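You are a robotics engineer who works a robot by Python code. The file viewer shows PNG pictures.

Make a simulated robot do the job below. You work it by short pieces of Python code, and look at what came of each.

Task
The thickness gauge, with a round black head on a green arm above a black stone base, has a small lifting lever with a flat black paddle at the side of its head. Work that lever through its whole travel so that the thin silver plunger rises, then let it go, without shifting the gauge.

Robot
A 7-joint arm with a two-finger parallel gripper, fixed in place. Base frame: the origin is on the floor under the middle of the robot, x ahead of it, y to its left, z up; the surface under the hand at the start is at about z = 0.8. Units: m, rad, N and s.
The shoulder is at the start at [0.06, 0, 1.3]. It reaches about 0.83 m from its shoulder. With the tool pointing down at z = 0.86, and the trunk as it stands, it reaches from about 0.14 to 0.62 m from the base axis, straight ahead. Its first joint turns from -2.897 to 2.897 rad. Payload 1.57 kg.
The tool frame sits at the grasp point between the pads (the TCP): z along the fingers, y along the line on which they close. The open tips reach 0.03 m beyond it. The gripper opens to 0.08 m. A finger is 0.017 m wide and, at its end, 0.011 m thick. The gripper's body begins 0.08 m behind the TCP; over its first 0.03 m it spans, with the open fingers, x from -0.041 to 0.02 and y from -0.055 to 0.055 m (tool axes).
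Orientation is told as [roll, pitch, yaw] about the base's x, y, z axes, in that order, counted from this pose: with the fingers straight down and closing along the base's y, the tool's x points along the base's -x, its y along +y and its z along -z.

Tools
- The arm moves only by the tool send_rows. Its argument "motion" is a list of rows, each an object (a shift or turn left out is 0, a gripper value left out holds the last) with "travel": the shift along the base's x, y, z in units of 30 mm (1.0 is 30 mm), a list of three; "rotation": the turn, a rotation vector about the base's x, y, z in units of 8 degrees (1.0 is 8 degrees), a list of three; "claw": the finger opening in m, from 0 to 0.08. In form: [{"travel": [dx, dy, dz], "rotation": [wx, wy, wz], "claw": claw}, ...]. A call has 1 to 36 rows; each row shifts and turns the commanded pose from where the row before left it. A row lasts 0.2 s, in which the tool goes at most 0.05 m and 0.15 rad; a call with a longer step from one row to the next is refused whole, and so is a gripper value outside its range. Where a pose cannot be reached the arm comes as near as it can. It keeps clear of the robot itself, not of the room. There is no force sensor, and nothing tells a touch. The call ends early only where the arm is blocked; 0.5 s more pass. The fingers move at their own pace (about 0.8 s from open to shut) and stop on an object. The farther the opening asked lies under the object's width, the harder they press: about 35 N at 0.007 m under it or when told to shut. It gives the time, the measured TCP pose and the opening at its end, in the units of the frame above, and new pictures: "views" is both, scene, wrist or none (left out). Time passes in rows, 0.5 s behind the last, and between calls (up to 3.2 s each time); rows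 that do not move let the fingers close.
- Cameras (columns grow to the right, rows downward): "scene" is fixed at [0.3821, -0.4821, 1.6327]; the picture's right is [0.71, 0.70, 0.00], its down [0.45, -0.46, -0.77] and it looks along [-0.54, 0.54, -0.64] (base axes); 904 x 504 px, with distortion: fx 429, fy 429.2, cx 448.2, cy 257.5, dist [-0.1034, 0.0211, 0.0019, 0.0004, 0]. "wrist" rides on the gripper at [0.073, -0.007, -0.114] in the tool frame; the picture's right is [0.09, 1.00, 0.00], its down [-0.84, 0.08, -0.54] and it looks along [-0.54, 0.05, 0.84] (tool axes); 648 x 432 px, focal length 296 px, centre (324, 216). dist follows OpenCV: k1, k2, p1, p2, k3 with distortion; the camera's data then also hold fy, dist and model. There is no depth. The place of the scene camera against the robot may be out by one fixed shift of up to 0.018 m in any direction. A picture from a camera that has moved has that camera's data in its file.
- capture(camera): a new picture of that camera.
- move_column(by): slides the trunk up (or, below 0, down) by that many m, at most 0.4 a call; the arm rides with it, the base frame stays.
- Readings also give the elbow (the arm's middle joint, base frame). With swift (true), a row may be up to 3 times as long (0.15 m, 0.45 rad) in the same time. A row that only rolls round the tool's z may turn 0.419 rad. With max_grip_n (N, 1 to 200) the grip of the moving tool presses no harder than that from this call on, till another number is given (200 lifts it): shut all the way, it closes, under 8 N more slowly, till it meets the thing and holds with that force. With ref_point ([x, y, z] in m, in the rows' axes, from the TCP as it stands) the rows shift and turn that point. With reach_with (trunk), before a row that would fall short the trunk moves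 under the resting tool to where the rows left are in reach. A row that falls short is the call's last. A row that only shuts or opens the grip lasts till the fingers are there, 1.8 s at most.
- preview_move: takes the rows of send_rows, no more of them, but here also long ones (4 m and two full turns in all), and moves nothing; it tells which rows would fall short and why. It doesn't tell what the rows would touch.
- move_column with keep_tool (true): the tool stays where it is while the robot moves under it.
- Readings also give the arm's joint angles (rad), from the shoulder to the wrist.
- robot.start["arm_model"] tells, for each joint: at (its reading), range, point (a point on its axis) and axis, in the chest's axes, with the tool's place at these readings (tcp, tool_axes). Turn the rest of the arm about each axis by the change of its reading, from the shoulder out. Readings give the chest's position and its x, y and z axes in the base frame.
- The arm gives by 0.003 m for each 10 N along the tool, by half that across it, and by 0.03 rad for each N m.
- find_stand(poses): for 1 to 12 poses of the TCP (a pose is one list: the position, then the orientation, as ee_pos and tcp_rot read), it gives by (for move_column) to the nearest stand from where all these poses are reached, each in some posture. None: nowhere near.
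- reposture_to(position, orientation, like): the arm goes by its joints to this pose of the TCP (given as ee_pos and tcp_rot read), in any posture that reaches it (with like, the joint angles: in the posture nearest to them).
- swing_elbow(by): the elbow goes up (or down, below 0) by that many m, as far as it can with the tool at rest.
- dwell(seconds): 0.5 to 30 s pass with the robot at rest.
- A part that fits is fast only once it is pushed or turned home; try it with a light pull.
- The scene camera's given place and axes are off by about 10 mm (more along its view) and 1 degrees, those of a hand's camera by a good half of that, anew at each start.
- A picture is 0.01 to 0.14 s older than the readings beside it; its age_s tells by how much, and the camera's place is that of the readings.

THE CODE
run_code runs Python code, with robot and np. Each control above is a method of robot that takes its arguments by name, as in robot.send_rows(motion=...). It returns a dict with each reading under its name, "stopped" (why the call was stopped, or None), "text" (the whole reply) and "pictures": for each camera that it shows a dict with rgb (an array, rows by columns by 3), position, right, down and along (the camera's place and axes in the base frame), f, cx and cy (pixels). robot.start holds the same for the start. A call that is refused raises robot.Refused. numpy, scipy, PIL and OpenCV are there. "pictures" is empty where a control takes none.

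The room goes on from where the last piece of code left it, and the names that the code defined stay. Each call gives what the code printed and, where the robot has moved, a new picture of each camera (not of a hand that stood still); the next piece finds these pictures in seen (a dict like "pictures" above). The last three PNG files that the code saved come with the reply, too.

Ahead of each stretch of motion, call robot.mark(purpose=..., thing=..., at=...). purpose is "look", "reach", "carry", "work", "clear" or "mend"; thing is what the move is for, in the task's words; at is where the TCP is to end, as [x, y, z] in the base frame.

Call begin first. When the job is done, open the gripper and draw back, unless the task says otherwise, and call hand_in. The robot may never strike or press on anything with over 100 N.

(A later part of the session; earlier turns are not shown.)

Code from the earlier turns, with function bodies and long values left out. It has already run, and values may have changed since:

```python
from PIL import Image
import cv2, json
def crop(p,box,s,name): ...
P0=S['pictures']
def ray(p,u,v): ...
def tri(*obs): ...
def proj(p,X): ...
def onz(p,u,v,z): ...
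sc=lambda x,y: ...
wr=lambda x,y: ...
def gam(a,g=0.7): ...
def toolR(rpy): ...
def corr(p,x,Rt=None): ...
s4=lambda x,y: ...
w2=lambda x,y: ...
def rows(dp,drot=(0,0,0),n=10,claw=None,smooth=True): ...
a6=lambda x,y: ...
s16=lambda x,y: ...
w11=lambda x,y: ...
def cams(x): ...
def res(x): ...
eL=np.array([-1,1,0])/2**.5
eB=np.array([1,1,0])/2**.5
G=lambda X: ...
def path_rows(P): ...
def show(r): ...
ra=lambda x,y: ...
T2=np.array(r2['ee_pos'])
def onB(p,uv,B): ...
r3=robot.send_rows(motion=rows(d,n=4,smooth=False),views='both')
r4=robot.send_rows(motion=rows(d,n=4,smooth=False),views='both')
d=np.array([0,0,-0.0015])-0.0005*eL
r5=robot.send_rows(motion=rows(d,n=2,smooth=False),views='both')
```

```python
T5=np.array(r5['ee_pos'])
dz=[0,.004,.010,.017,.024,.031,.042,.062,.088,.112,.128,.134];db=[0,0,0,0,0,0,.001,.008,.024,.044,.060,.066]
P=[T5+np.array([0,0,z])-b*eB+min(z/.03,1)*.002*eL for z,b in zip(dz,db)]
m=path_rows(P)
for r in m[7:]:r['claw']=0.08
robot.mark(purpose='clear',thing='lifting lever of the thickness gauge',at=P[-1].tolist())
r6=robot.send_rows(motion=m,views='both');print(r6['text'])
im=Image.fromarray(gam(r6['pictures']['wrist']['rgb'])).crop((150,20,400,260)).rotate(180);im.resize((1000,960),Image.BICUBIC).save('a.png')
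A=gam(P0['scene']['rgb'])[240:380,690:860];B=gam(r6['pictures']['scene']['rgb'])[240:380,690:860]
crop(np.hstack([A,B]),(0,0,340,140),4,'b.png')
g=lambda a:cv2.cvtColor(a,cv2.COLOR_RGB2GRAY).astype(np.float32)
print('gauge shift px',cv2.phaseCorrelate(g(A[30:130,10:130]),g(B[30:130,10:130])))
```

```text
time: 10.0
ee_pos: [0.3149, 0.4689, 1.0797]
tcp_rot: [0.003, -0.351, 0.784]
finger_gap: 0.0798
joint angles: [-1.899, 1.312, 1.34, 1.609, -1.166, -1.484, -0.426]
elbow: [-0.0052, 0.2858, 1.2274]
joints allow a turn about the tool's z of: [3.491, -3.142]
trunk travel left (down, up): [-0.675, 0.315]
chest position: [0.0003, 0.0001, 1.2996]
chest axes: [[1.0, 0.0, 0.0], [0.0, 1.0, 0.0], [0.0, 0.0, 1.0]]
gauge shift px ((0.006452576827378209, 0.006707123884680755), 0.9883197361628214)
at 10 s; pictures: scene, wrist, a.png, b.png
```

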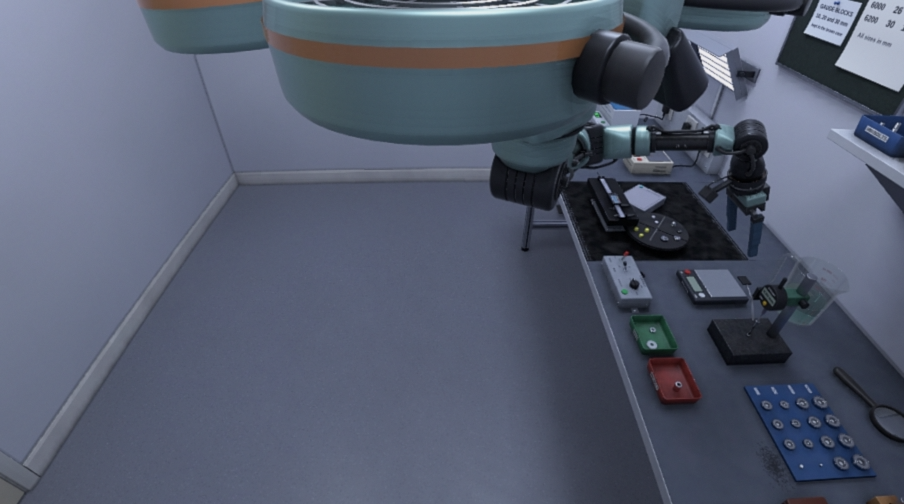

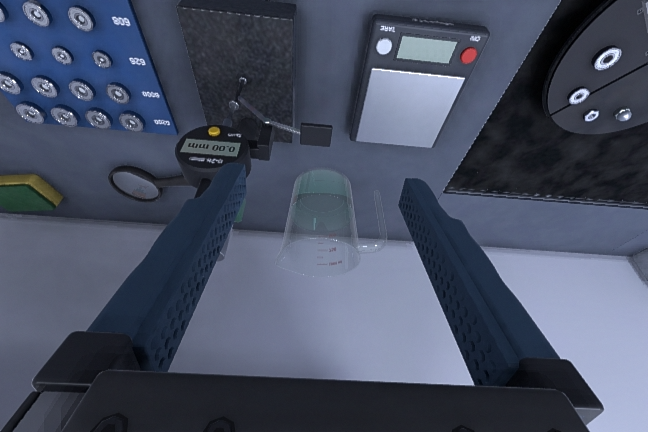

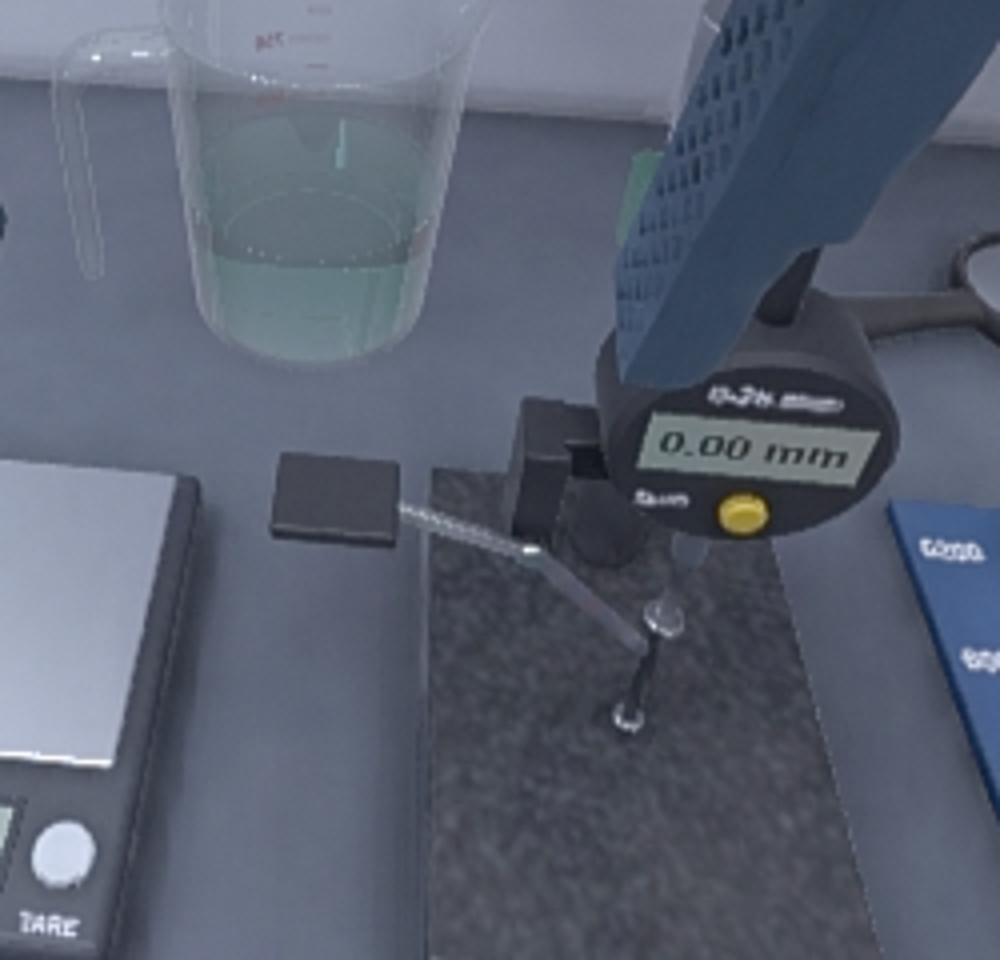

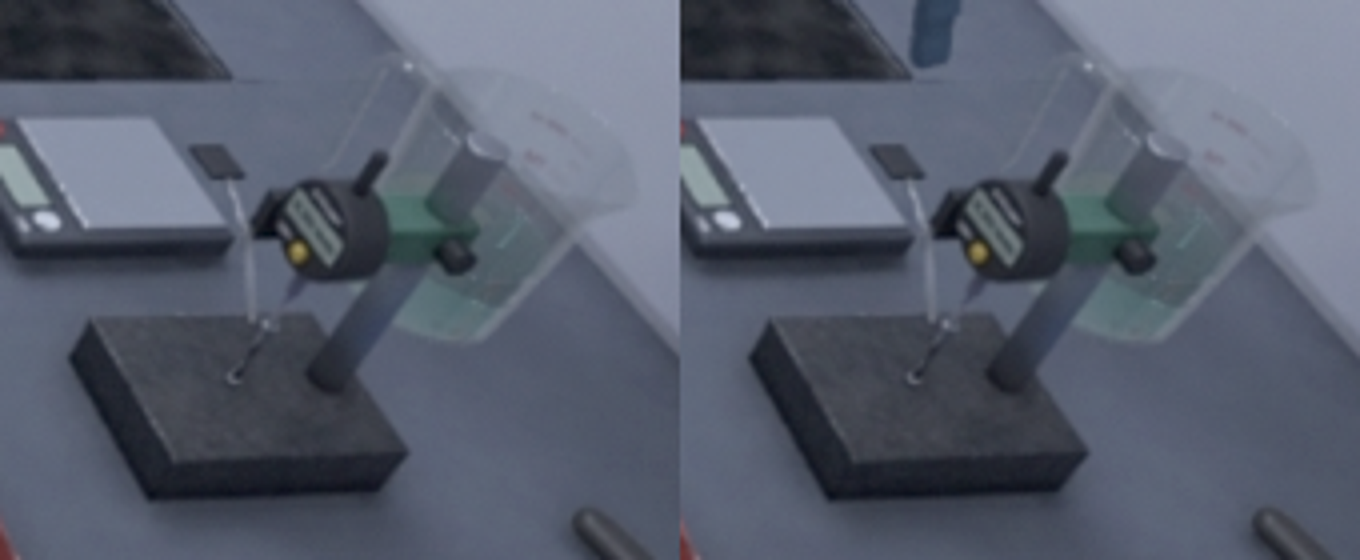

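Request:
hand_in()

```text
Handed in.
```

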